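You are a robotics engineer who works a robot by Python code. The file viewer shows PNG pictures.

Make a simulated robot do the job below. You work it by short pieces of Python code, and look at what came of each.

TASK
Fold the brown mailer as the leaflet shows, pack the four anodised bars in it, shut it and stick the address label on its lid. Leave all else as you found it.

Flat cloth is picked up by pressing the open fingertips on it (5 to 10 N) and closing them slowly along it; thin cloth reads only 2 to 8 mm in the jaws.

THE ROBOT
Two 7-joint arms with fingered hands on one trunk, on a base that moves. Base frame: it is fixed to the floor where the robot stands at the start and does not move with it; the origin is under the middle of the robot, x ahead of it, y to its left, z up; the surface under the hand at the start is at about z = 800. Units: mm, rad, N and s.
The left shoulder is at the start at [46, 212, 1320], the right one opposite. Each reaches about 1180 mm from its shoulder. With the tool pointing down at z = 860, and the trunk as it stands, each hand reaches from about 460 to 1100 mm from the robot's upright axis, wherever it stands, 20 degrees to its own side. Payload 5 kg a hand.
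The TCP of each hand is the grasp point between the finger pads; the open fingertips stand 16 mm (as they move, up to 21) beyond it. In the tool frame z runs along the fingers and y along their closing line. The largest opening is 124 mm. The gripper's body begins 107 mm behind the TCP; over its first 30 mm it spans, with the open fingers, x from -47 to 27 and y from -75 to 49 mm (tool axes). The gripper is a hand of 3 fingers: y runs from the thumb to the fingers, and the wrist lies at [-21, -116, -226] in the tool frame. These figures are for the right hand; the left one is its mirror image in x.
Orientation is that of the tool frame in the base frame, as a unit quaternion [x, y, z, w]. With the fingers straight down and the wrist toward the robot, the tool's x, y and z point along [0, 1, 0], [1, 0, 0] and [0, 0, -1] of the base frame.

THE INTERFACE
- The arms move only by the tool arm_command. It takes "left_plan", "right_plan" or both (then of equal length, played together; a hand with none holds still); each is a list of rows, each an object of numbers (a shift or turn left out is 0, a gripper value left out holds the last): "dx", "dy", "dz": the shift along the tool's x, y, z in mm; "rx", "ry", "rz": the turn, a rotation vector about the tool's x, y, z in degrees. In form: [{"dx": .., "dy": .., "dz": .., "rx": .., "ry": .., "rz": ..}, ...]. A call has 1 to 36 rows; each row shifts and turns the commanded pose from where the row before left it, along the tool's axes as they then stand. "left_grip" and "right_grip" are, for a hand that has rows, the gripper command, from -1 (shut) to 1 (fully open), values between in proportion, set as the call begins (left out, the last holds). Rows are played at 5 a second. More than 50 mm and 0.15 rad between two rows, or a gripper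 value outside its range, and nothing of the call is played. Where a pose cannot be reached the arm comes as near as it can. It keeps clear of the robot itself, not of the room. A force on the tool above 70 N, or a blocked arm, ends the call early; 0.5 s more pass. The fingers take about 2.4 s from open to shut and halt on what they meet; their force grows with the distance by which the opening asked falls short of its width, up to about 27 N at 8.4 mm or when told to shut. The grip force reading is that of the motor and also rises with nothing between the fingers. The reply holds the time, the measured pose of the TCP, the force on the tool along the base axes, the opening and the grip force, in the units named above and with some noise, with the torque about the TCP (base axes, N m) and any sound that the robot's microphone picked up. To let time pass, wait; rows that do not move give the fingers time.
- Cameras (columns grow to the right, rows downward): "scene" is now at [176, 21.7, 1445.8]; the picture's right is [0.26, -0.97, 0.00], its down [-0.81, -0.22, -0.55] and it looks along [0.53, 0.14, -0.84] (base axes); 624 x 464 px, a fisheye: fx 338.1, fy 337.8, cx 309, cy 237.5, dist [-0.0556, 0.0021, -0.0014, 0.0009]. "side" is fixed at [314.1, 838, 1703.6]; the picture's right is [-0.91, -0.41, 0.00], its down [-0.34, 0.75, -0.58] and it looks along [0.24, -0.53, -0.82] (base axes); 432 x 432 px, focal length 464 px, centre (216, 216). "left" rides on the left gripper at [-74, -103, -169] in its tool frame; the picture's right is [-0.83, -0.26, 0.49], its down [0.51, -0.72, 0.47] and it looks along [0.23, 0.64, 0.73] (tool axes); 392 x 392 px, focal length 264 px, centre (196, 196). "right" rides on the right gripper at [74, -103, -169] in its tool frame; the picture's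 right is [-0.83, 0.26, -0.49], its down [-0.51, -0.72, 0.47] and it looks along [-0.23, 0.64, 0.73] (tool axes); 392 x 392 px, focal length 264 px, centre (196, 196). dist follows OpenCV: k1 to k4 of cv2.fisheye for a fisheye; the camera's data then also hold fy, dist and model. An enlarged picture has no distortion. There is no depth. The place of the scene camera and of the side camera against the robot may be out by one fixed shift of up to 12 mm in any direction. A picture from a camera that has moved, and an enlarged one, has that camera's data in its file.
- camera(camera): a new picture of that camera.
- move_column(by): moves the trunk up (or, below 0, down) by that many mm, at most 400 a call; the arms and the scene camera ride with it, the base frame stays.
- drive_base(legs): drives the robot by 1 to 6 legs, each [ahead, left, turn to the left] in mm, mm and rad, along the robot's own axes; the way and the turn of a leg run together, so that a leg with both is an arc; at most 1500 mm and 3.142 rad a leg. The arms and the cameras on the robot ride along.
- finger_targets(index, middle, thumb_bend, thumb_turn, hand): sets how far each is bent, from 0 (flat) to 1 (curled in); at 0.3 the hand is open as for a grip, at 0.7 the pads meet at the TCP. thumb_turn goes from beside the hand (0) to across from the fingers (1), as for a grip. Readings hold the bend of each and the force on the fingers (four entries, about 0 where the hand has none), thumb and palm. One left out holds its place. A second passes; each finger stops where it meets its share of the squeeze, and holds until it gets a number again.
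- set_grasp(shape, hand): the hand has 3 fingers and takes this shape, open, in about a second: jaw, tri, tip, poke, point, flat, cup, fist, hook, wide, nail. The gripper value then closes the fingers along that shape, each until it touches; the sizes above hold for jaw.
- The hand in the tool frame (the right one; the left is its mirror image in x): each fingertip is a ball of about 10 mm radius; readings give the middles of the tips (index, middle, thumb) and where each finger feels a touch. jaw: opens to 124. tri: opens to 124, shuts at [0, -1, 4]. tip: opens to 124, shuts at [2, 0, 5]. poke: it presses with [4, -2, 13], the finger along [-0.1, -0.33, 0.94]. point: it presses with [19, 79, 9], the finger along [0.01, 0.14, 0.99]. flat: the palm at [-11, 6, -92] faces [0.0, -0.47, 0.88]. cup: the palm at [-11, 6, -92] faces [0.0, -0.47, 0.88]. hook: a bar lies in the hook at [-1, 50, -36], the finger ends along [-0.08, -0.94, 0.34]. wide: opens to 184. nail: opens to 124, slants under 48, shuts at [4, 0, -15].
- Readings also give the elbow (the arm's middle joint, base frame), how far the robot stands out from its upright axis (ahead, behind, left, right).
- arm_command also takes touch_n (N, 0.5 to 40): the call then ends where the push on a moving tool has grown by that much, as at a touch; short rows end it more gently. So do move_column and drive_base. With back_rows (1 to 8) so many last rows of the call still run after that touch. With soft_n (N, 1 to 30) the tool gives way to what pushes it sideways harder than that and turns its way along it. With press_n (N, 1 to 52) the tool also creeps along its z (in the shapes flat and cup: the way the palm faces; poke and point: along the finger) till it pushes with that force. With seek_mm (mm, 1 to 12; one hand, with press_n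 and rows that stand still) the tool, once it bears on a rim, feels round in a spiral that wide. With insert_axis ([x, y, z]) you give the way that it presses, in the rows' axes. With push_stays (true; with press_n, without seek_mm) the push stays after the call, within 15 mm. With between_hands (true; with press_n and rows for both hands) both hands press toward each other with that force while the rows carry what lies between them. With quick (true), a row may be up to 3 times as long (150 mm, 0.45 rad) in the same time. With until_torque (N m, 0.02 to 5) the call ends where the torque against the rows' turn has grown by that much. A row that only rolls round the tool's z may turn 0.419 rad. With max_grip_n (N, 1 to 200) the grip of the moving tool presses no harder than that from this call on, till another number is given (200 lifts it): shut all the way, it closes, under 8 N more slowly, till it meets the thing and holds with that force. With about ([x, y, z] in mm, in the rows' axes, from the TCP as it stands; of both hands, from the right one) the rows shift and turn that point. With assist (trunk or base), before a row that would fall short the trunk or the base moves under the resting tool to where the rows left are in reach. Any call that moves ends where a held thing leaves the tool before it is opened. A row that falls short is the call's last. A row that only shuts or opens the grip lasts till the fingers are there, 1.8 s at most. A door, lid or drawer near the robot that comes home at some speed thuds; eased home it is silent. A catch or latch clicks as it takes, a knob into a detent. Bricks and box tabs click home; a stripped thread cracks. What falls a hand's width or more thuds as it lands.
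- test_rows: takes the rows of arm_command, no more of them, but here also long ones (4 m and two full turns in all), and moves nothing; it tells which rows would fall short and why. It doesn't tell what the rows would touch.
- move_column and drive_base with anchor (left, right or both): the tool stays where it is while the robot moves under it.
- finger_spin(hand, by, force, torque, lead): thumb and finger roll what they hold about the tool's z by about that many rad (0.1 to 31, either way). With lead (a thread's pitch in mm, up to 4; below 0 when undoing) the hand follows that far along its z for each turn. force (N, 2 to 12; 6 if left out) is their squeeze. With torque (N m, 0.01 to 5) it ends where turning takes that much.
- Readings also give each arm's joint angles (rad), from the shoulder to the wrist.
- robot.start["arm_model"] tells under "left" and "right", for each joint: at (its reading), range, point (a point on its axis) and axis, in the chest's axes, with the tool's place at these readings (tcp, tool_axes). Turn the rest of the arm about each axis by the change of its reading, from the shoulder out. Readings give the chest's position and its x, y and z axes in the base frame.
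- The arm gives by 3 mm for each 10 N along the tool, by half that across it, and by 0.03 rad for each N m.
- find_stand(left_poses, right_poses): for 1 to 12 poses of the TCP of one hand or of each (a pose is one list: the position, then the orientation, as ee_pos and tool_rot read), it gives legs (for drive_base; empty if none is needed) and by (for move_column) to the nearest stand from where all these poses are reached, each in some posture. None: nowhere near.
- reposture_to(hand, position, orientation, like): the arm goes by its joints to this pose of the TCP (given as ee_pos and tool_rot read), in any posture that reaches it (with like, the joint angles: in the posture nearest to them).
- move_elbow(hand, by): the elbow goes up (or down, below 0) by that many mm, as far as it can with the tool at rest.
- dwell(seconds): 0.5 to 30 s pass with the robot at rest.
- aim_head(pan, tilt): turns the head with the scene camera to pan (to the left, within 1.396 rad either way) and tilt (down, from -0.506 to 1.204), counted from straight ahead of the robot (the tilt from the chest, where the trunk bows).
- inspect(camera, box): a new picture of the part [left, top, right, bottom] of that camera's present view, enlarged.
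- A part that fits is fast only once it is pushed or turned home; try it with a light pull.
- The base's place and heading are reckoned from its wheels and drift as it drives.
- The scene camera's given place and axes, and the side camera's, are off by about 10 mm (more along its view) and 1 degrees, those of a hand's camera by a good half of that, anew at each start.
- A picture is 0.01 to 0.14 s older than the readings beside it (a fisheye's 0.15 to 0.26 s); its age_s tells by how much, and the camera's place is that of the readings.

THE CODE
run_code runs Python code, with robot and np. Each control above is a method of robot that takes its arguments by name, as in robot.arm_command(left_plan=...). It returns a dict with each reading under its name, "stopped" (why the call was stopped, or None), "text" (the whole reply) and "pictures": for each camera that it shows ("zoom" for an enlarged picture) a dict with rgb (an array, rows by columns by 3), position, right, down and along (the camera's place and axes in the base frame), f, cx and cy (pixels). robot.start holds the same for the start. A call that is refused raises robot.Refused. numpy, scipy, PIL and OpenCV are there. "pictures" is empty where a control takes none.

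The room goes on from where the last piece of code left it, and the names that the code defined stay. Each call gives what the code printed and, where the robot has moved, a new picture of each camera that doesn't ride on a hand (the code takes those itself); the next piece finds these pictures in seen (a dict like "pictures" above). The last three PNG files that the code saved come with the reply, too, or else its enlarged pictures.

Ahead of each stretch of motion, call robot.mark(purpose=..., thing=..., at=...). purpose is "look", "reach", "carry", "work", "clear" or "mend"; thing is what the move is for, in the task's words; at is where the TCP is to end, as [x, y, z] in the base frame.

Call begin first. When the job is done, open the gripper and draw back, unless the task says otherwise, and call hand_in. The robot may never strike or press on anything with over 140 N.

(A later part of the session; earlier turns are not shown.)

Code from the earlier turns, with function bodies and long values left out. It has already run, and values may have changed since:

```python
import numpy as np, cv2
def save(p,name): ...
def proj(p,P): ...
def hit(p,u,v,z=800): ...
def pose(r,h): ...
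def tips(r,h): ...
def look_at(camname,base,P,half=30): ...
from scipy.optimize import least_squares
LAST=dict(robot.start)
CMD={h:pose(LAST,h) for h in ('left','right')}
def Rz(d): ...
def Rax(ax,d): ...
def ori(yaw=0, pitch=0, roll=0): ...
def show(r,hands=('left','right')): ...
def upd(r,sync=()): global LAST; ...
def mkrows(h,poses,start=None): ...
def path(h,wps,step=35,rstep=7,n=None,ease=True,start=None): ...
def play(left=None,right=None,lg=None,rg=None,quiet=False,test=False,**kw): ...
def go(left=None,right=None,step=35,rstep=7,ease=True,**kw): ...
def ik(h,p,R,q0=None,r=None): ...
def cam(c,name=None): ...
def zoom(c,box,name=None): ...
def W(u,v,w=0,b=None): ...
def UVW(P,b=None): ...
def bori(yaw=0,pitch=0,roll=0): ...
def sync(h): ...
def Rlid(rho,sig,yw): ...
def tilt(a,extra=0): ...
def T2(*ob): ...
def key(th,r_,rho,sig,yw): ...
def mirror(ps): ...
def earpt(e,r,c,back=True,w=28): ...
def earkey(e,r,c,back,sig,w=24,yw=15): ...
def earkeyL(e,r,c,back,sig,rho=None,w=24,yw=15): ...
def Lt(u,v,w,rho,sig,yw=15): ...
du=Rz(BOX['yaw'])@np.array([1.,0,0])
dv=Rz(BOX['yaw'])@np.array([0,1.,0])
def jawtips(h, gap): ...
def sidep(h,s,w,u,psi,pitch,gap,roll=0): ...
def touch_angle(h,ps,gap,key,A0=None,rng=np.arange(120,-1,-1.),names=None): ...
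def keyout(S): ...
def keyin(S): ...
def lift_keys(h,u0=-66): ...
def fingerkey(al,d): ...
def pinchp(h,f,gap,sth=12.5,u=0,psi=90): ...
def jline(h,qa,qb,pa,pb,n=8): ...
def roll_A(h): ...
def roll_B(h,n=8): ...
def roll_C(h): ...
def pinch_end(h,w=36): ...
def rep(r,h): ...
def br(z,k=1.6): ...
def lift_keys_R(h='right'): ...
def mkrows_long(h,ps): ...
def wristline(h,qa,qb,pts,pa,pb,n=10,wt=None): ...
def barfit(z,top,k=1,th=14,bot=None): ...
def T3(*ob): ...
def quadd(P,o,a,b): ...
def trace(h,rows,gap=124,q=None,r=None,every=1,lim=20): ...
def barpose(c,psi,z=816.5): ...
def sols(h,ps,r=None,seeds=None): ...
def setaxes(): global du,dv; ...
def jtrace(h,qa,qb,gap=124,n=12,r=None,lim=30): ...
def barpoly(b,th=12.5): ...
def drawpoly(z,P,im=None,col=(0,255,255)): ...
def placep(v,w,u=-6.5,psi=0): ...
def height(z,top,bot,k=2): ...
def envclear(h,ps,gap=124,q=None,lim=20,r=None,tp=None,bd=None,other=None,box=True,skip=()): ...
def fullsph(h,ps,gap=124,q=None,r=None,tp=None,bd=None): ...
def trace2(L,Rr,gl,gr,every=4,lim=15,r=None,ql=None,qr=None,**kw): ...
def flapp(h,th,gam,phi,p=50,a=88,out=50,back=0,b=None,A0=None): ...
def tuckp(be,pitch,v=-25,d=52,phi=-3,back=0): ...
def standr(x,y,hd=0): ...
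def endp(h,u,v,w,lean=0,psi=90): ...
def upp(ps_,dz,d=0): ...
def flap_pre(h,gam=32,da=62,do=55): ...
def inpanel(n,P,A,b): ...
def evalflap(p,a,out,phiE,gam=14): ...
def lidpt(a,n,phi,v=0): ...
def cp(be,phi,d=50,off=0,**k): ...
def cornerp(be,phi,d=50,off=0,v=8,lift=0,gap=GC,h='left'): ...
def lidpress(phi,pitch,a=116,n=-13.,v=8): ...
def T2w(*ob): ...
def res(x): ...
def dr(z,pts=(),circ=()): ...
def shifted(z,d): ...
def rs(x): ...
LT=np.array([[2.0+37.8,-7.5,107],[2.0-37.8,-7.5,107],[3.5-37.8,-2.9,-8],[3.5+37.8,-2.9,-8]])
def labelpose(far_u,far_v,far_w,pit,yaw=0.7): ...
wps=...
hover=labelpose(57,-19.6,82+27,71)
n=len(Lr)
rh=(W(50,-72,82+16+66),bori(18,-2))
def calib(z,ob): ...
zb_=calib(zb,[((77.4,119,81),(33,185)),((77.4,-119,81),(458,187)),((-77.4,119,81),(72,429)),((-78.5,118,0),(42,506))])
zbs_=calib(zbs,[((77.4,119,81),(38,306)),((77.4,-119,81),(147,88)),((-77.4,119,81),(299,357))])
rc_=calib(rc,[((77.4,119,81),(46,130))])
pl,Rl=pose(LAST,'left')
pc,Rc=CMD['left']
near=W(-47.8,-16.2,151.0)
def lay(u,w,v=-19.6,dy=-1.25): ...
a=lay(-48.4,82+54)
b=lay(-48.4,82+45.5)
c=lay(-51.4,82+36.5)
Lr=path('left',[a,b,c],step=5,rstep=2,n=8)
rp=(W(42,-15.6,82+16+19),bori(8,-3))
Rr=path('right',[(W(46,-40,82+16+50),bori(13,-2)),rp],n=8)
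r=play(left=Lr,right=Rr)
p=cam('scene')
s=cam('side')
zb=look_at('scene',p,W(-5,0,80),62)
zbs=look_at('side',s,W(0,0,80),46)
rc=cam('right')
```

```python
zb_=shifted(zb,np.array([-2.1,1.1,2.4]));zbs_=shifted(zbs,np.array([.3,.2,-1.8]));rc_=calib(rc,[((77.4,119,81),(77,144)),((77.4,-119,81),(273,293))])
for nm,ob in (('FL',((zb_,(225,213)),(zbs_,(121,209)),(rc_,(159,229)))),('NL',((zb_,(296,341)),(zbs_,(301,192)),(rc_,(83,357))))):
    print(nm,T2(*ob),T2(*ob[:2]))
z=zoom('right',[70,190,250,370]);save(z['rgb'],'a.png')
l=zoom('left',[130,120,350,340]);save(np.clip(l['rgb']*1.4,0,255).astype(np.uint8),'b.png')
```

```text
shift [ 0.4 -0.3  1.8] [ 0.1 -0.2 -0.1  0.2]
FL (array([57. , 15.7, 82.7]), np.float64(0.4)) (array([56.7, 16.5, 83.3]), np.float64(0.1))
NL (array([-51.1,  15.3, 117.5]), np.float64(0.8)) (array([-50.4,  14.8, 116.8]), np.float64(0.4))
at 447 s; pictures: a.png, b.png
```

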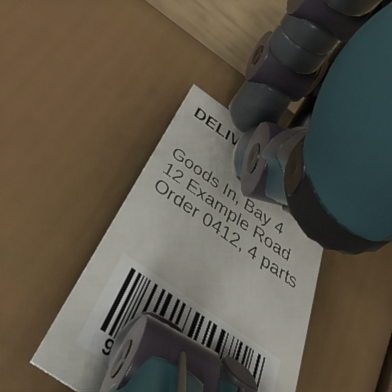

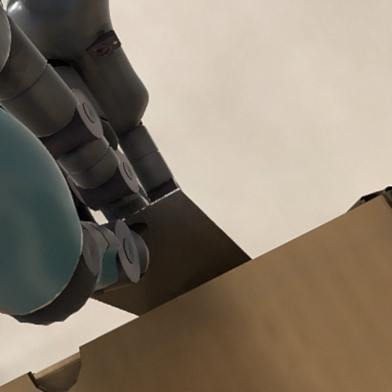

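```python
pc,Rc=CMD['left'];pr,Rr_=CMD['right']
Lr=[(pc+dv*x+du*y,Rc) for x,y in ((1.4,0),(2.7,0),(2.7,.1),(2.7,.2),(2.7,.3),(2.7,.4),(2.7,.5),(2.7,.6),(2.7,.6),(2.7,.6))]
Rr=[(pr-[0,0,z_]-du*min(1.5,z_/4),Rr_) for z_ in (3,7,11,14,16,18,19.5,21,22.5,24)]
robot.mark(purpose='work',thing='address label',at=W(41,-15.6,96).tolist())
r=play(left=Lr,right=Rr,touch_n=4)
rep(r,'left');rep(r,'right');print(UVW(pose(r,'right')[0]))
p=cam('scene');s=cam('side')
zb=look_at('scene',p,W(-5,0,80),62);save(zb['rgb'],'a.png')
zbs=look_at('side',s,W(0,0,80),46);save(zbs['rgb'],'b.png')
rc=cam('right');save(rc['rgb'],'c.png')
```

```text
t=448.3 stopped: stopped in row 5 (right hand): the force on the tool changed by as much as was asked; the commanded pose now lies on the row's line, as far along as the tool got
  left [ 592.  -324.3  917.5] F [-0.6, 0.5, 0.3] gap 0.1 ff [7.7, 3.0, 0.0, 0.0, 10.7, 0.0] tips [[599.1, -332.6, 921.0], [596.3, -307.7, 921.6], [591.6, -324.0, 906.5]]
  right [ 678.  -307.7  906.2] F [0.0, -0.8, 0.2] gap 6.6 ff [0.0, 0.1, 0.1, 0.0, 0.0, 0.0] tips [[683.3, -297.6, 902.1], [691.6, -321.0, 902.2], [670.5, -310.1, 905.4]]
[0.71, 0.71, 0.7, 1.0] [[-8.9, 5.3, 4.8], [16.1, 5.8, 4.2], [0.4, -10.5, 3.2]] [[-7.5, -1.8, 4.9], [16.6, -2.5, 4.0], [-0.2, -2.0, 3.0]] [array([-39.8, -32.9, 121. ]), array([-40.1,  -7.9, 121.6]), array([-46.4, -23.6, 106.5])] 12.0
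["stopped in row 5 (right hand): the force on the tool changed by as much as was asked; the commanded pose now lies on the row's line, as far along as the tool got"]
[0.71, 0.7, 0.68, 1.0] [[8.5, 7.7, 3.7], [-16.2, 10.2, 3.5], [-0.5, -7.8, 1.2]] None [array([ 47.4,  -6.3, 102.1]), array([ 53.4, -30.4, 102.2]), array([ 33.5, -17.4, 105.4])] 8.0
["stopped in row 5 (right hand): the force on the tool changed by as much as was asked; the commanded pose now lies on the row's line, as far along as the tool got"]
[ 41.2  -15.79 106.2 ]
at 448 s; pictures: scene, side, a.png, b.png, c.png
```

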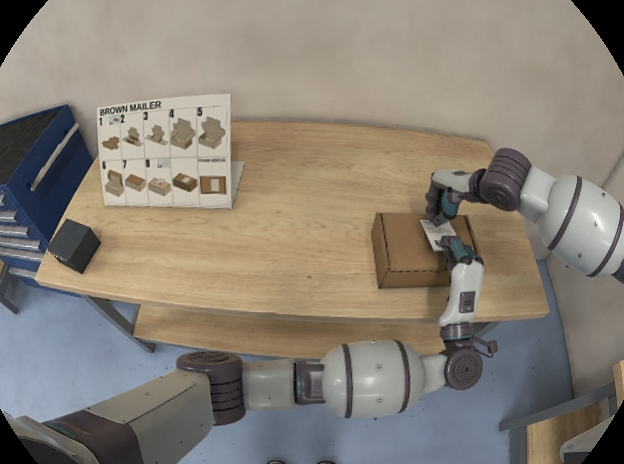

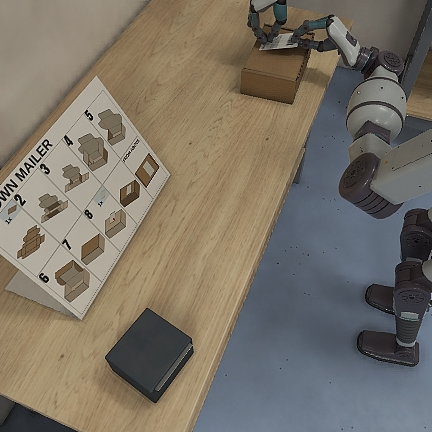

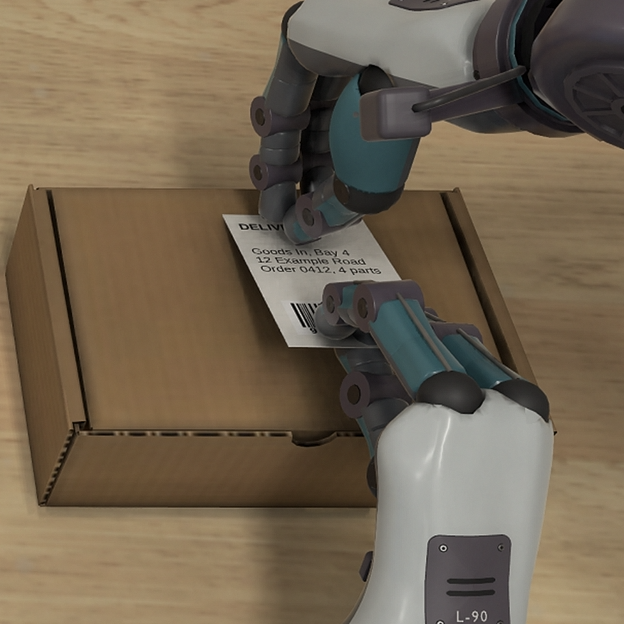

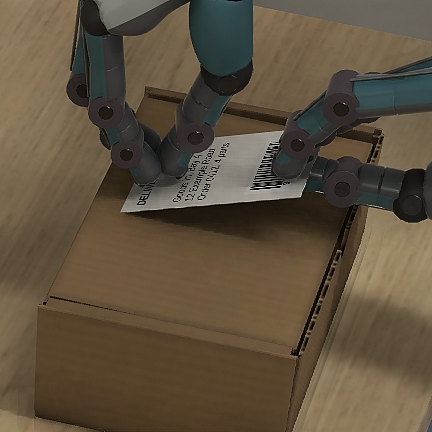

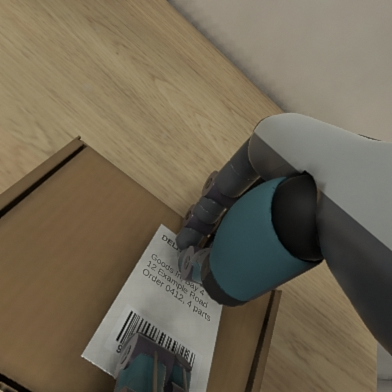

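```python
zb_=shifted(zb,np.array([-2.1,1.1,2.4]));zbs_=shifted(zbs,np.array([.3,.2,-1.8]))
for nm,ob in (('FL',((zb_,(222.5,214)),(zbs_,(121,212)))),('NL',((zb_,(289,346)),(zbs_,(299,197))))):
    print(nm,T2(*ob))
r=robot.arm_command(right_plan=[{}]*8,press_n=4,push_stays=True);upd(r);sync('right')
show(r,['left','right']);rep(r,'right');print(UVW(pose(r,'right')[0]))
p=cam('scene');s=cam('side')
zb=look_at('scene',p,W(-5,0,80),62);save(zb['rgb'],'a.png')
zbs=look_at('side',s,W(0,0,80),46);save(zbs['rgb'],'b.png')
rc=cam('right');save(rc['rgb'],'c.png')
```

```text
FL (array([56.4, 17.6, 82.3]), np.float64(0.2))
NL (array([-50.5,  16.8, 113.9]), np.float64(0.3))
t=450.4 stopped: None
  left [ 592.4 -324.1  917.8] F [-1.2, 0.3, -0.7] gap 0.1 ff [7.1, 2.6, 0.0, 0.0, 10.6, 0.1] tips [[599.5, -332.4, 921.3], [597.4, -308.5, 921.8], [592.0, -323.8, 906.8]]
  right [ 678.  -307.9  905.9] F [0.2, 0.7, 4.0] gap 6.6 ff [0.0, 0.0, 0.0, 0.0, 6.6, 0.0] tips [[683.3, -297.8, 901.8], [691.6, -321.2, 901.9], [670.9, -310.4, 905.1]]
[0.71, 0.7, 0.68, 1.0] [[8.5, 7.7, 3.7], [-16.2, 10.2, 3.5], [-0.7, -7.4, 1.2]] [None, None, [4.4, -6.4, 10.2]] [array([ 47.4,  -6.5, 101.8]), array([ 53.4, -30.6, 101.9]), array([ 33.9, -17.7, 105.1])] 8.3
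[]
[ 41.18 -15.99 105.9 ]
at 450 s; pictures: scene, side, a.png, b.png, c.png
```

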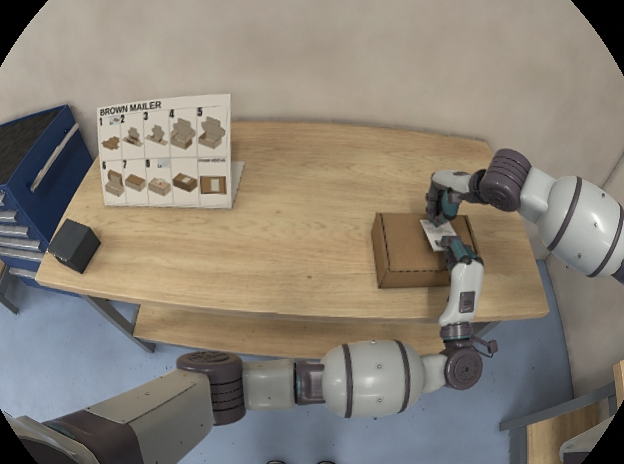

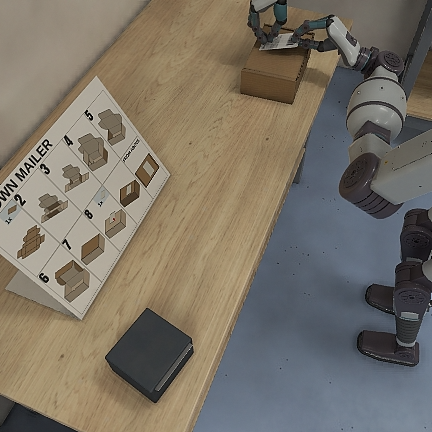

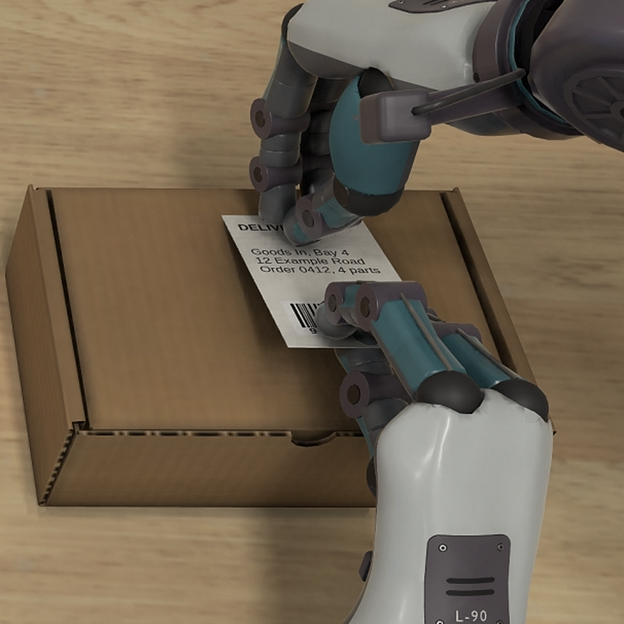

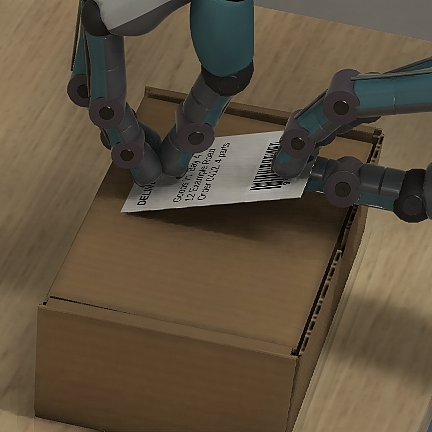

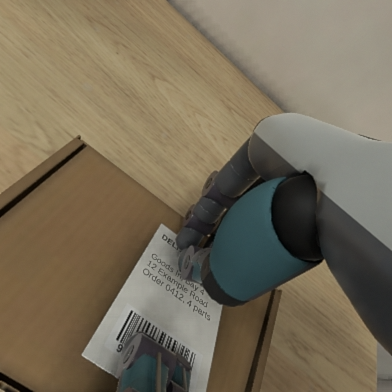

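```python
z=look_at('side',s,W(10,0,98),26);im=dr(shifted(z,np.array([.3,.2,-1.8])),[],list(tips(LAST,'right'))+list(tips(LAST,'left')));save(np.clip(im*1.35,0,255).astype(np.uint8),'a.png')
z2=look_at('scene',p,W(10,-20,98),26);save(z2['rgb'],'b.png')
z3=zoom('right',[70,200,250,380]);save(np.clip(z3['rgb']*1.3,0,255).astype(np.uint8),'c.png')
```

```text
at 450 s; pictures: a.png, b.png, c.png
```

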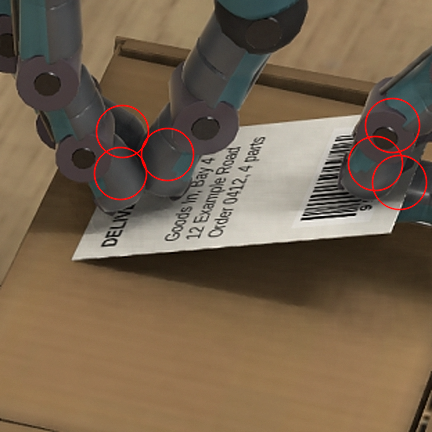

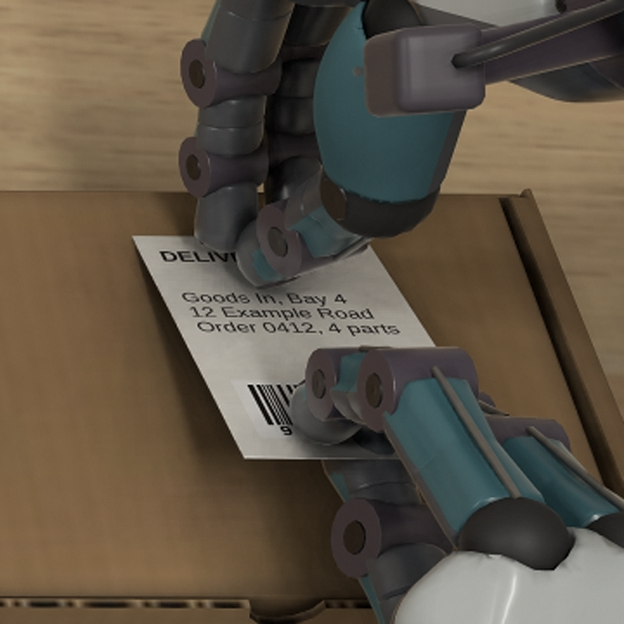

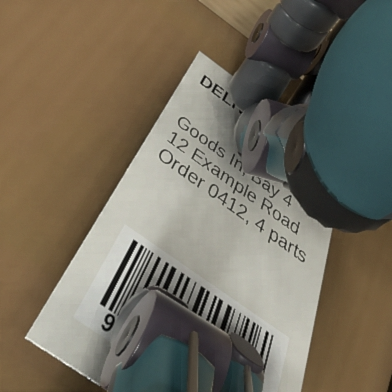

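```python
sync('left');pc,Rc=CMD['left']
offs=[(0,0,1),(0,0,2.5),(-2,0,3.5),(-8,0,3.5),(-16,0,3.5),(-25,0,3.5),(-36,0,4),(-50,2,6),(-66,10,10),(-80,24,15),(-90,42,20),(-95,54,22)]
Lr=[(pc+du*a+dv*b+[0,0,c],Rz(-b/6)@Rc) for a,b,c in offs]
print(robot.test_rows(left_plan=mkrows('left',Lr))['text'])
q=trace('left',Lr,11,every=3,lim=8)
oth=fullsph('left',Lr[-1],11,q)
for v in (-15.6,3,-34):
    ps=(W(-50,v,95),bori(8,-3));qr,e,_=ik('right',*ps);print(qr.round(2),e,envclear('right',ps,4,qr,60,other=oth,box=False))
```

```text
every row is in reach
left fingertips at the last pose, as now bent (base frame): [[499.0, -289.0, 944.0], [501.0, -265.0, 944.0], [492.0, -279.0, 930.0]]
0 [ 593. -324.  920.] [ 0.8 -0.1 -1.5  1.5  1.8  1.5 -1.6] err 0 wr 716 elb [272. 113. 905.] ['front-thumb2 6', 'lid-thumb2 6', 'tuck-thumb2 7']
1 [ 593. -324.  921.] [ 0.8 -0.1 -1.5  1.5  1.8  1.5 -1.6] err 0 wr 715 elb [272. 113. 905.] ['front-thumb2 7', 'lid-thumb2 8']
2 [ 591. -324.  922.] [ 0.8 -0.1 -1.5  1.5  1.8  1.5 -1.6] err 0 wr 713 elb [271. 113. 905.] ['front-thumb2 8']
3 [ 585. -325.  922.] [ 0.8 -0.1 -1.5  1.5  1.8  1.5 -1.6] err 0 wr 711 elb [269. 113. 903.] ['front-thumb2 8']
6 [ 557. -327.  922.] [ 0.8 -0.1 -1.6  1.6  1.7  1.6 -1.6] err 0 wr 701 elb [257. 113. 897.] []
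9 [ 511. -308.  934.] [ 0.8  0.  -1.6  1.7  1.7  1.6 -1.7] err 0 wr 652 elb [247. 152. 889.] []
11 [ 493. -279.  940.] [ 0.8  0.1 -1.6  1.9  1.7  1.5 -1.7] err 0 wr 609 elb [248. 202. 893.] []
[ 1.23  1.31 -1.31  2.22  0.71 -0.98  0.98] 0.002147471425179317 ['other-cam 39']
[ 1.23  1.28 -1.3   2.23  0.69 -1.02  1.  ] 0.002344412620545446 ['other-thumb1 30']
[ 1.23  1.34 -1.31  2.21  0.73 -0.94  0.95] 0.0019677647203994223 ['other-cam 41']
at 450 s; pictures: scene, side
```

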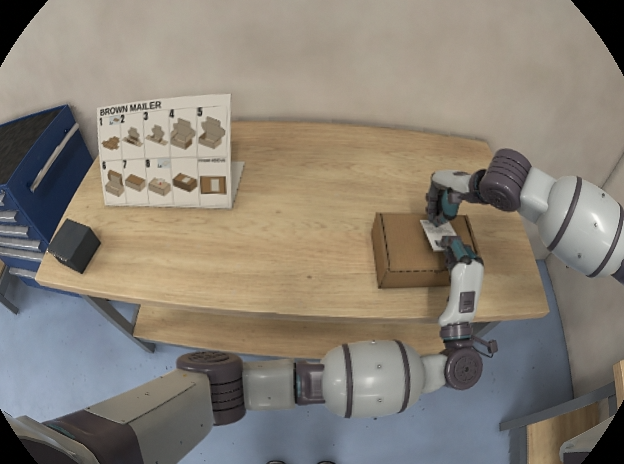

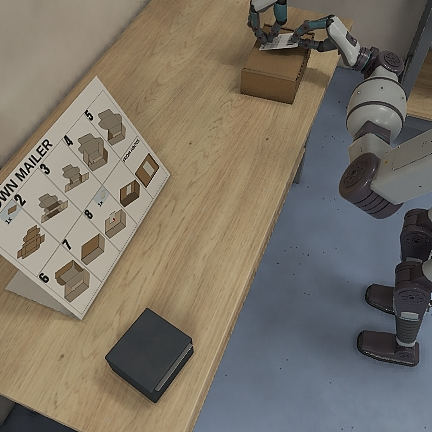

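```python
robot.mark(purpose='clear',thing='address label',at=Lr[-1][0].tolist())
r=play(left=Lr[:7],lg=-0.82)
show(r,['right']);rep(r,'left');rep(r,'right');print(UVW(pose(r,'right')[0]))
p=cam('scene');s=cam('side')
zb=look_at('scene',p,W(-5,0,80),62);save(zb['rgb'],'a.png')
zbs=look_at('side',s,W(0,0,80),46);save(zbs['rgb'],'b.png')
rc=cam('right');save(rc['rgb'],'c.png')
```

```text
t=453.1 stopped: None
  left [ 557.3 -327.3  924. ] F [0.0, -0.3, 0.5] gap 12.0 ff [0.0, 0.0, 0.0, 0.0, 0.0, 0.0] tips [[568.0, -334.7, 936.4], [565.4, -311.7, 936.6], [554.6, -327.0, 906.4]]
t=453.1 stopped: None
  right [ 677.  -308.9  900.9] F [0.8, 0.1, 0.5] gap 6.6 ff [0.0, 0.1, 0.0, 0.0, 0.0, 0.0] tips [[682.3, -298.9, 896.8], [690.6, -322.2, 896.9], [669.9, -311.4, 900.1]]
[0.67, 0.67, 0.66, 1.0] [[-8.4, 15.0, 5.4], [14.8, 15.0, 4.8], [0.6, -17.5, 3.2]] None [array([-70.9, -32. , 136.4]), array([-71.3,  -8.8, 136.6]), array([-83.5, -23. , 106.4])] 0.0
[]
[0.71, 0.7, 0.68, 1.0] [[8.5, 7.7, 3.7], [-16.2, 10.2, 3.5], [-0.7, -7.4, 1.2]] None [array([46.3, -7.4, 96.8]), array([ 52.3, -31.5,  96.9]), array([ 32.8, -18.6, 100.1])] 7.9
[]
[ 40.08 -16.89 100.9 ]
at 453 s; pictures: scene, side, a.png, b.png, c.png
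```

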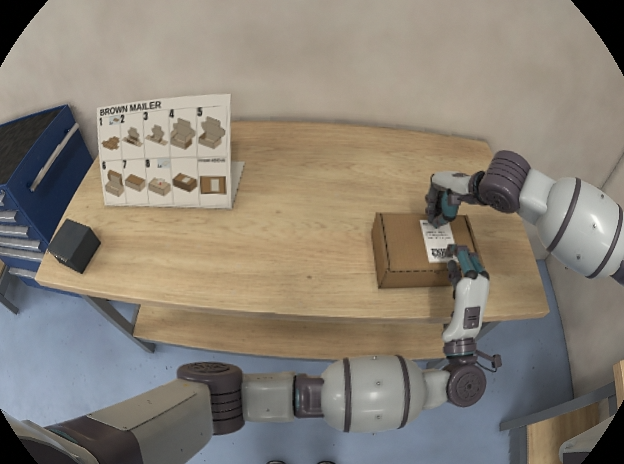

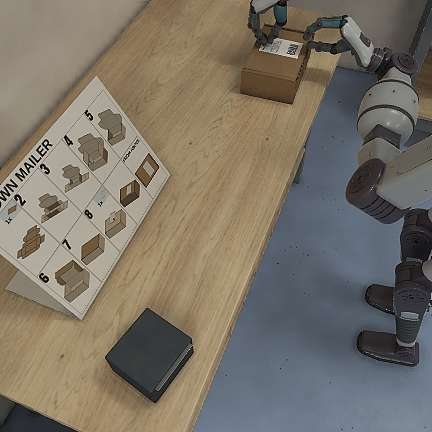

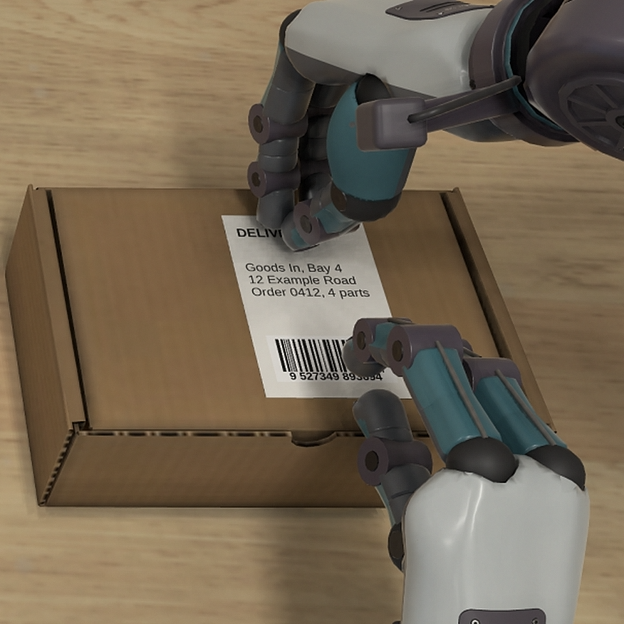

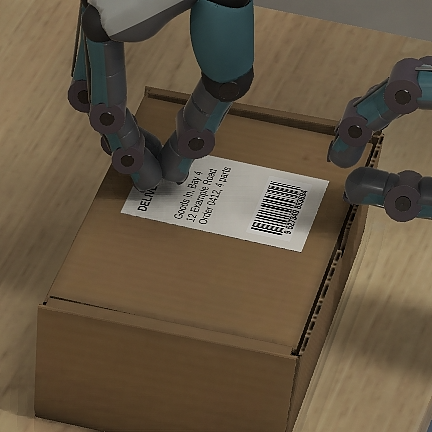

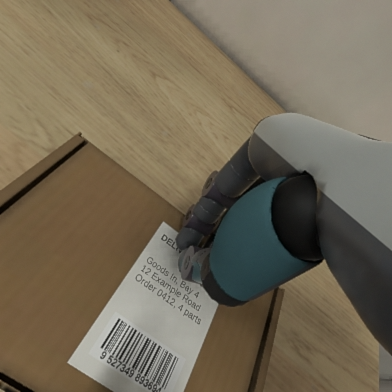

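```python
zb_=shifted(zb,np.array([-2.1,1.1,2.4]));zbs_=shifted(zbs,np.array([.3,.2,-1.8]))
for nm,ob in (('FL',((zb_,(221,214.5)),(zbs_,(121,212)))),('NL',((zb_,(266,397)),(zbs_,(302,251))))):
    print(nm,T2(*ob))
print('NR',UVW(hit(zbs_,329,181,882)))
offs=[(-48,2,6),(-64,12,11),(-78,32,18),(-88,60,25),(-94,92,32),(-96,120,38),(-96,135,40)]
L2=[(pc+du*a+dv*b+[0,0,c],Rz(-b/7)@Rc) for a,b,c in offs]
t=robot.test_rows(left_plan=mkrows('left',L2))['text'];print(t)
if t.startswith('every'):
    robot.mark(purpose='clear',thing='address label',at=L2[-1][0].tolist())
    r=play(left=L2,lg=-0.3);show(r,['right']);rep(r,'right');print(UVW(pose(r,'right')[0]))
    p=cam('scene');zb=look_at('scene',p,W(-5,0,80),62);save(zb['rgb'],'a.png')
```

```text
FL (array([56.1, 18.4, 82.7]), np.float64(0.1))
NL (array([-57.4,  18. ,  78.9]), np.float64(0.6))
NR [-57.61 -52.54  82.  ]
every row is in reach
left fingertips at the last pose, as now bent (base frame): [[491.0, -209.0, 971.0], [497.0, -187.0, 971.0], [482.0, -198.0, 941.0]]
t=455.5 stopped: None
  left [ 484.3 -199.1  958.1] F [0.0, -0.8, 0.0] gap 41.9 ff [0.0, 0.0, 0.1, 0.1, 0.0, 0.1] tips [[495.8, -211.8, 986.0], [503.5, -188.2, 986.1], [477.5, -196.5, 926.6]]
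t=455.5 stopped: None
  right [ 677.7 -308.   898.4] F [0.2, -0.1, 5.4] gap 6.6 ff [6.7, 0.4, 0.0, 0.0, 0.1, 0.0] tips [[682.5, -298.5, 894.3], [691.3, -321.3, 894.4], [670.1, -310.0, 898.1]]
[0.71, 0.7, 0.68, 1.0] [[8.1, 7.1, 3.8], [-16.2, 10.2, 3.5], [-0.1, -7.8, 0.7]] [[9.4, 3.7, 9.8], [-9.1, 5.8, 14.3], None] [array([46.6, -7. , 94.3]), array([ 53.1, -30.7,  94.4]), array([ 33.1, -17.3,  98.1])] 7.9
[]
[ 40.87 -16.06  98.4 ]
at 456 s; pictures: scene, side, a.png
```

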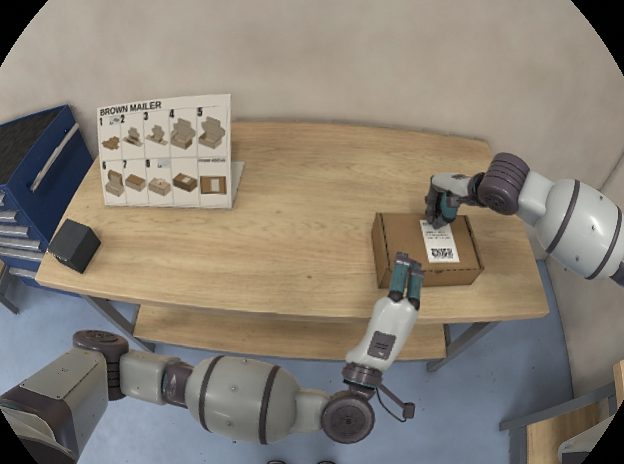

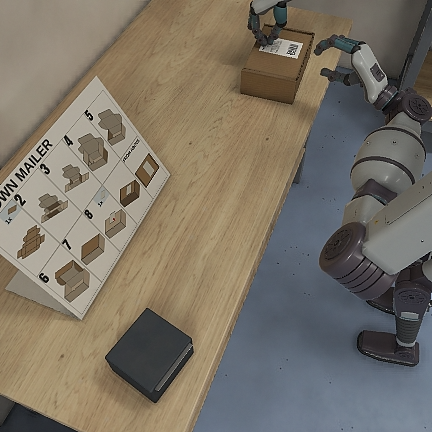

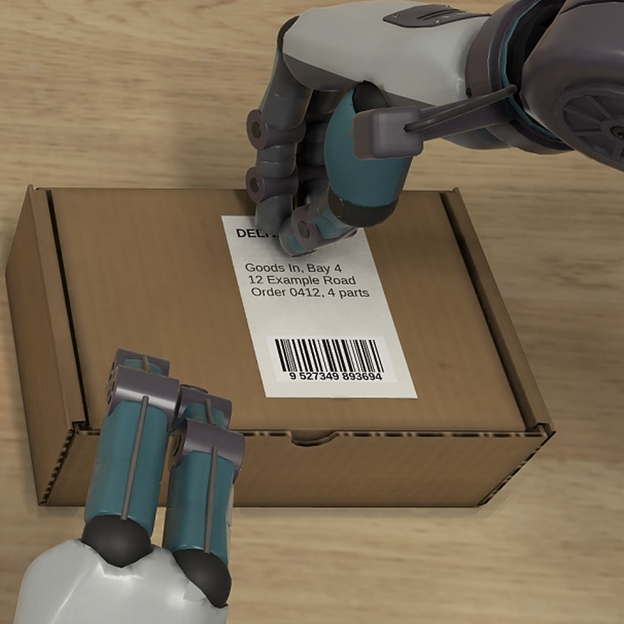

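```python
sync('right');pr,Rr_=CMD['right'];print(UVW(pr))
ss=np.cumsum([3,6,8,9,9,9,9,9,9,8,6,4]);print(ss[-1])
Rr=[(pr-du*x-[0,0,4.0*x/89],Rr_) for x in ss]
robot.mark(purpose='work',thing='address label',at=Rr[-1][0].tolist())
r=play(right=Rr,press_n=5)
rep(r,'right');print(UVW(pose(r,'right')[0]))
p=cam('scene');s=cam('side')
zb=look_at('scene',p,W(-5,0,80),62);save(zb['rgb'],'a.png')
zbs=look_at('side',s,W(0,0,80),46);save(zbs['rgb'],'b.png')
rc=cam('right');save(rc['rgb'],'c.png')
```

```text
[ 40.   -15.97  97.08]
89
t=458.4 stopped: None
  right [ 588.7 -317.2  895.6] F [0.5, 1.3, 3.9] gap 6.6 ff [6.2, 0.0, 0.1, 0.1, 0.1, 0.0] tips [[593.5, -307.7, 891.5], [602.3, -330.5, 891.6], [581.1, -319.2, 895.3]]
[0.71, 0.7, 0.68, 1.0] [[8.1, 7.1, 3.8], [-16.2, 10.2, 3.5], [-0.1, -7.8, 0.7]] [[11.1, 5.5, 10.4], None, None] [array([-42.9,  -7.5,  91.5]), array([-36.4, -31.1,  91.6]), array([-56.3, -17.8,  95.3])] 8.4
[]
[-48.61 -16.55  95.6 ]
at 458 s; pictures: scene, side, a.png, b.png, c.png
```

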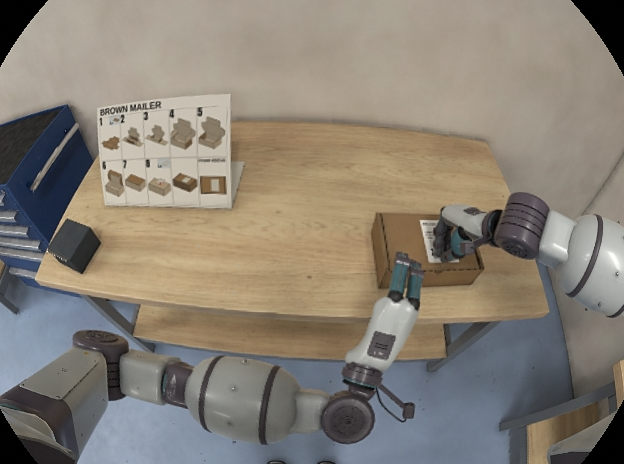

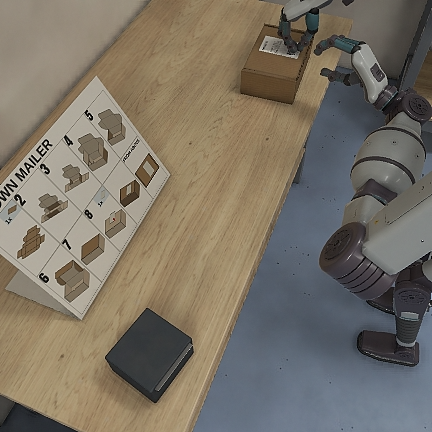

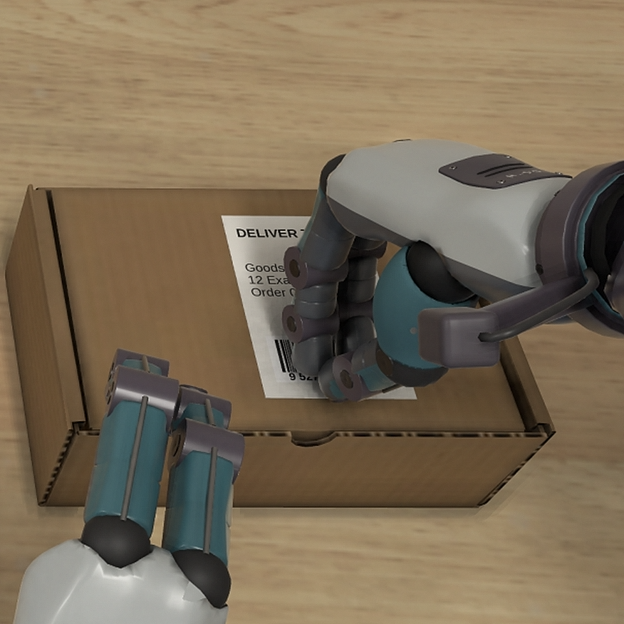

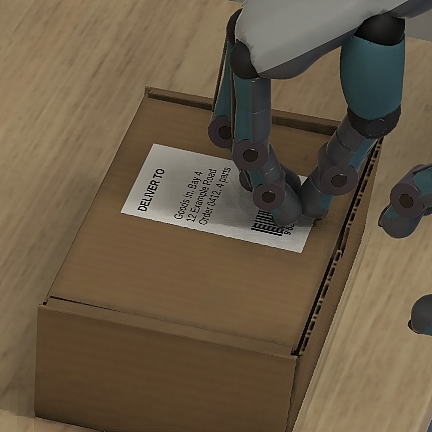

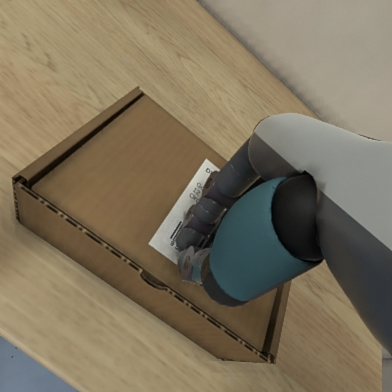

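```python
sync('right');pr,Rr_=CMD['right'];c0=UVW(pr);print(c0)
# contact (index nail) sits about +3 in u and +11 in v from the TCP
cp=[(-50,2),(-46,9),(-20,9.5),(20,9.5),(44,9),(49,2),(49,-20),(49,-41),(44,-47.5),(20,-48),(-20,-48),(-45,-47.5),(-50,-39),(-46,-29),(-20,-27),(15,-27),(38,-27)]
wps=[(W(u-3,v-11,c0[2]+(u+45)*2.6/89),Rr_) for u,v in cp]
Rr=path('right',wps,step=11.5);print(len(Rr))
oth=fullsph('left',pose(LAST,'left'),42,np.array(LAST['left_joint angles']))
q=np.array(LAST['right_joint angles'])
for i,ps in enumerate(Rr):
    q,e,_=ik('right',*ps,q0=q);c=envclear('right',ps,4,q,45,other=oth,box=False)
    if c: print(i,UVW(ps[0]).round(),c)
print(robot.test_rows(right_plan=mkrows('right',Rr))['text'])
```

```text
[-48.87 -16.33  94.5 ]
33
1 [-50.  -3.  94.] ['other-cam 44']
2 [-41.  -1.  95.] ['other-cam 44']
every row is in reach
right fingertips at the last pose, as now bent (base frame): [[678.0, -320.0, 893.0], [687.0, -343.0, 892.0], [666.0, -332.0, 896.0]]
at 458 s; pictures: scene, side
```

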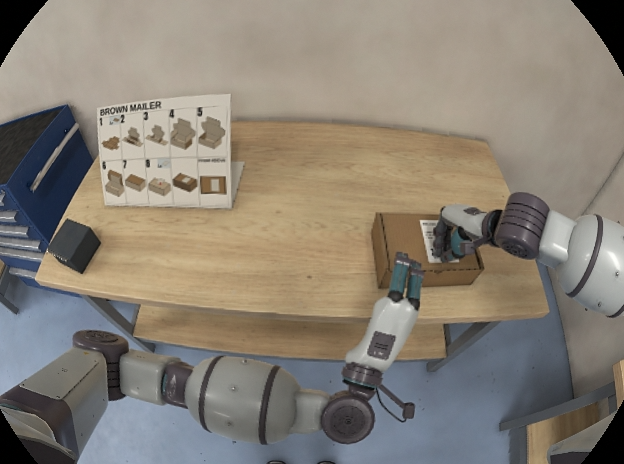

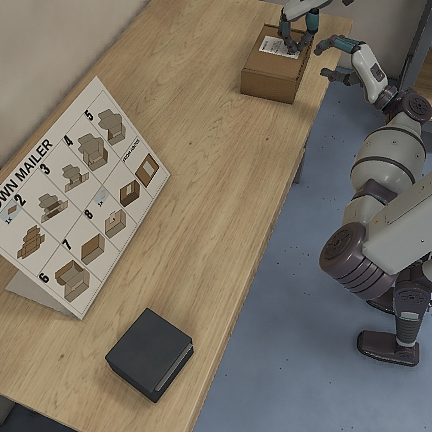

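```python
Rw=Rax(du,-2.5)@Rr_
print((Rw@np.array([-16,5,14]))[2]-(Rw@np.array([10,5,14]))[2])
wps=[(W(u-3,v-10.5,c0[2]-0.2+(u+45)*2.6/89),Rw) for u,v in cp]
Rr=path('right',wps,step=11.5);print(len(Rr))
robot.mark(purpose='work',thing='address label',at=Rr[-1][0].tolist())
r=play(right=Rr,press_n=7)
rep(r,'right');print(UVW(pose(r,'right')[0]))
p=cam('scene');s=cam('side')
zb=look_at('scene',p,W(-5,0,80),62);save(zb['rgb'],'a.png')
zbs=look_at('side',s,W(0,0,80),46);save(zbs['rgb'],'b.png')
rc=cam('right');save(rc['rgb'],'c.png')
```

```text
1.1202476445036904
33
t=465.5 stopped: None
  right [ 673.3 -330.3  901.1] F [-2.9, -1.6, 9.1] gap 2.1 ff [9.3, 0.1, 0.0, 0.0, 0.0, 0.1] tips [[683.1, -319.0, 894.5], [687.9, -343.4, 895.6], [660.5, -333.9, 897.9]]
[0.67, 0.69, 0.69, 1.0] [[8.9, 12.5, 5.6], [-16.0, 11.4, 5.5], [-0.3, -13.1, 3.9]] [[13.5, 15.2, 17.2], None, None] [array([ 45.1, -27.5,  94.5]), array([ 47.6, -52.3,  95.6]), array([ 21.2, -40.1,  97.9])] 0.0
[]
[ 34.32 -37.82 101.1 ]
at 466 s; pictures: scene, side, a.png, b.png, c.png
```

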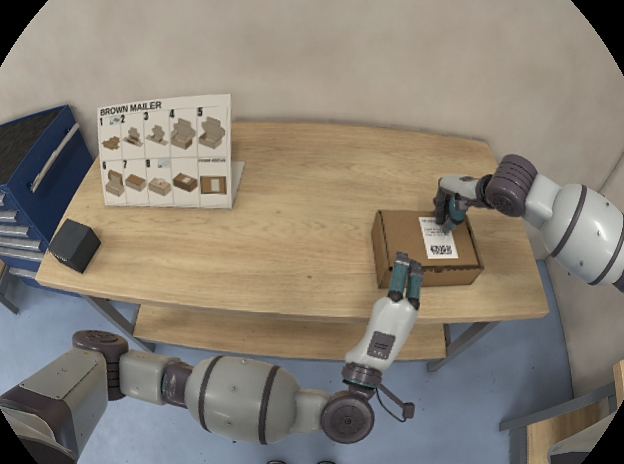

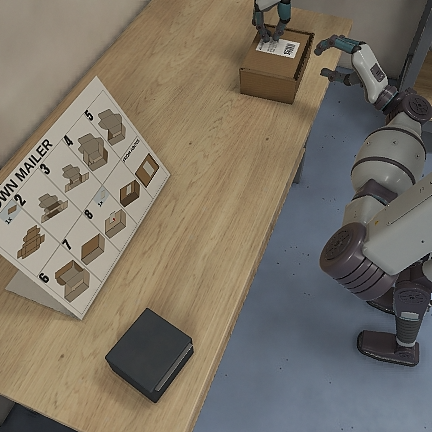

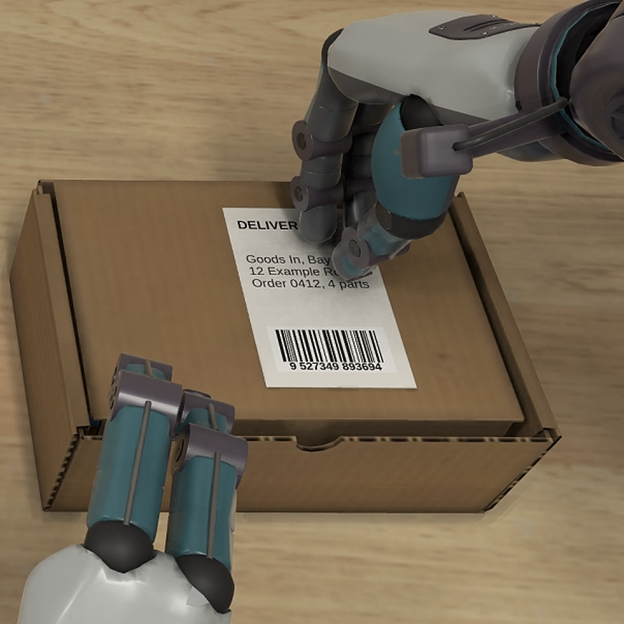

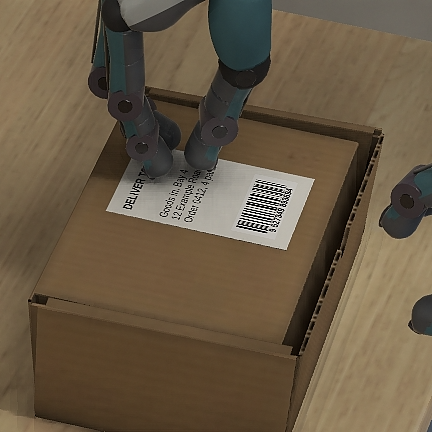

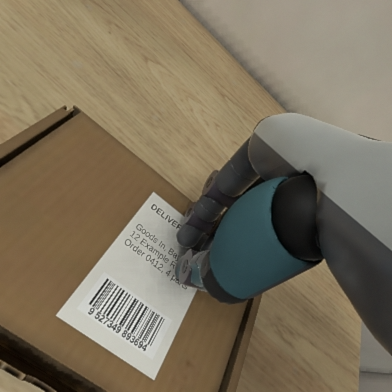

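```python
sync('right');pr,Rw2=CMD['right'];c1=UVW(pr);print(c1)
ss=np.cumsum([3,5,7,8,8,8,8,8,7,6,4,2]);print(ss[-1])
Rr=[(pr-du*x+dv*9*x/74-[0,0,3.0*x/74],Rw2) for x in ss]
robot.mark(purpose='mend',thing='brown mailer lid',at=Rr[-1][0].tolist())
r=play(right=Rr,press_n=7)
rep(r,'right');print(UVW(pose(r,'right')[0]))
p=cam('scene');s=cam('side')
zb=look_at('scene',p,W(-5,0,80),62);save(zb['rgb'],'a.png')
zbs=look_at('side',s,W(0,0,80),46);save(zbs['rgb'],'b.png')
rc=cam('right');save(rc['rgb'],'c.png')
```

```text
[ 34.83 -37.24  96.  ]
74
t=468.2 stopped: None
  right [ 601.6 -328.5  898.5] F [3.8, -0.9, 10.2] gap 1.8 ff [9.9, 0.0, 0.0, 0.0, 0.1, 0.0] tips [[610.6, -318.4, 893.0], [616.3, -341.6, 893.1], [588.8, -332.1, 895.3]]
[0.68, 0.69, 0.69, 1.0] [[7.9, 11.4, 4.6], [-16.0, 11.4, 5.5], [-0.3, -13.1, 3.9]] [[13.8, 12.9, 16.4], None, None] [array([-26.9, -19.9,  93. ]), array([-23.6, -43.5,  93.1]), array([-49.9, -31.4,  95.3])] 0.1
[]
[-36.87 -29.05  98.5 ]
at 468 s; pictures: scene, side, a.png, b.png, c.png
```

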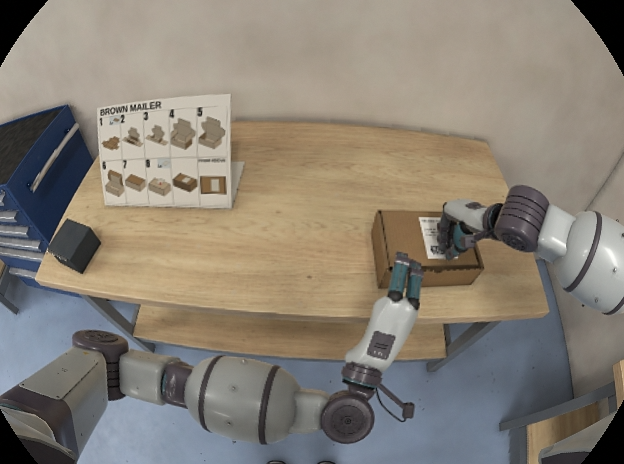

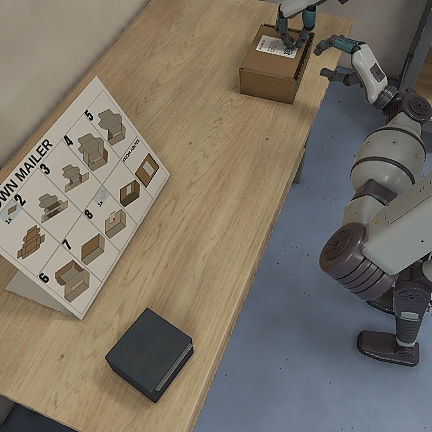

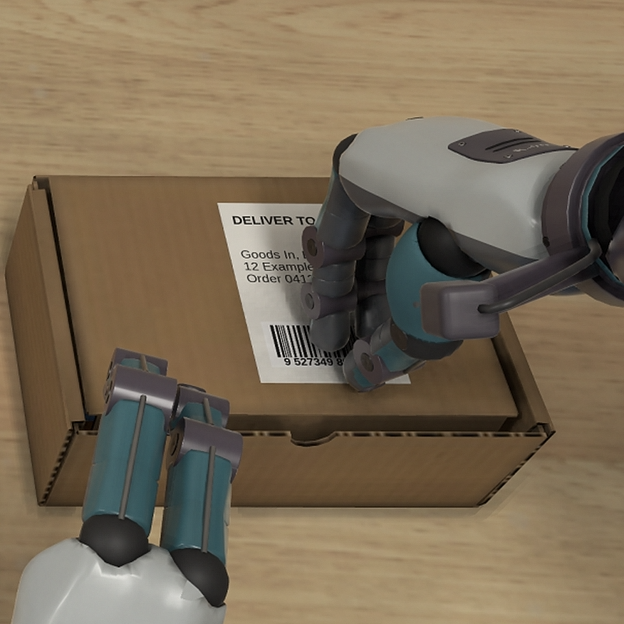

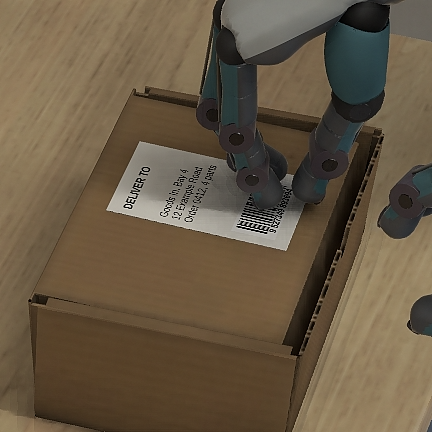

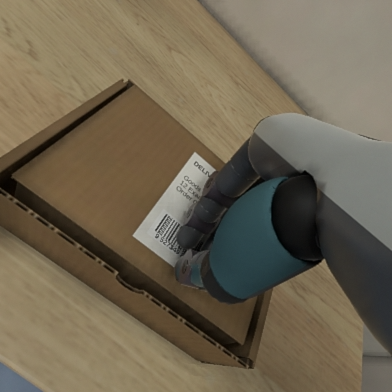

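```python
sync('right');pr,Rw2=CMD['right']
tg=(W(10,-25,140),bori(8,0))
robot.mark(purpose='mend',thing='brown mailer lid',at=tg[0].tolist())
r=go(right=[(pr+[0,0,16],Rw2),tg],step=18,rg=-0.6)
print([l for l in r['text'].split('\n') if not l.startswith(('left','right','trunk','robot x','stands','chest','head','time'))])
p=cam('scene');s=cam('side')
zb=look_at('scene',p,W(-5,0,80),62);save(zb['rgb'],'a.png')
zbs=look_at('side',s,W(0,0,60),44);save(np.clip(zbs['rgb']*1.4,0,255).astype(np.uint8),'b.png')
rc=zoom('right',[0,100,290,390]);save(np.clip(rc['rgb']*1.4,0,255).astype(np.uint8),'c.png')
```

```text
t=470.4 stopped: None
  right [ 646.2 -320.9  941. ] F [0.6, 0.5, 0.5] gap 22.0 ff [0.0, 0.1, 0.1, 0.1, 0.0, 0.1] tips [[664.8, -307.2, 936.0], [671.5, -330.9, 935.7], [623.8, -327.4, 937.1]]
[]
at 470 s; pictures: scene, side, a.png, b.png, c.png
```

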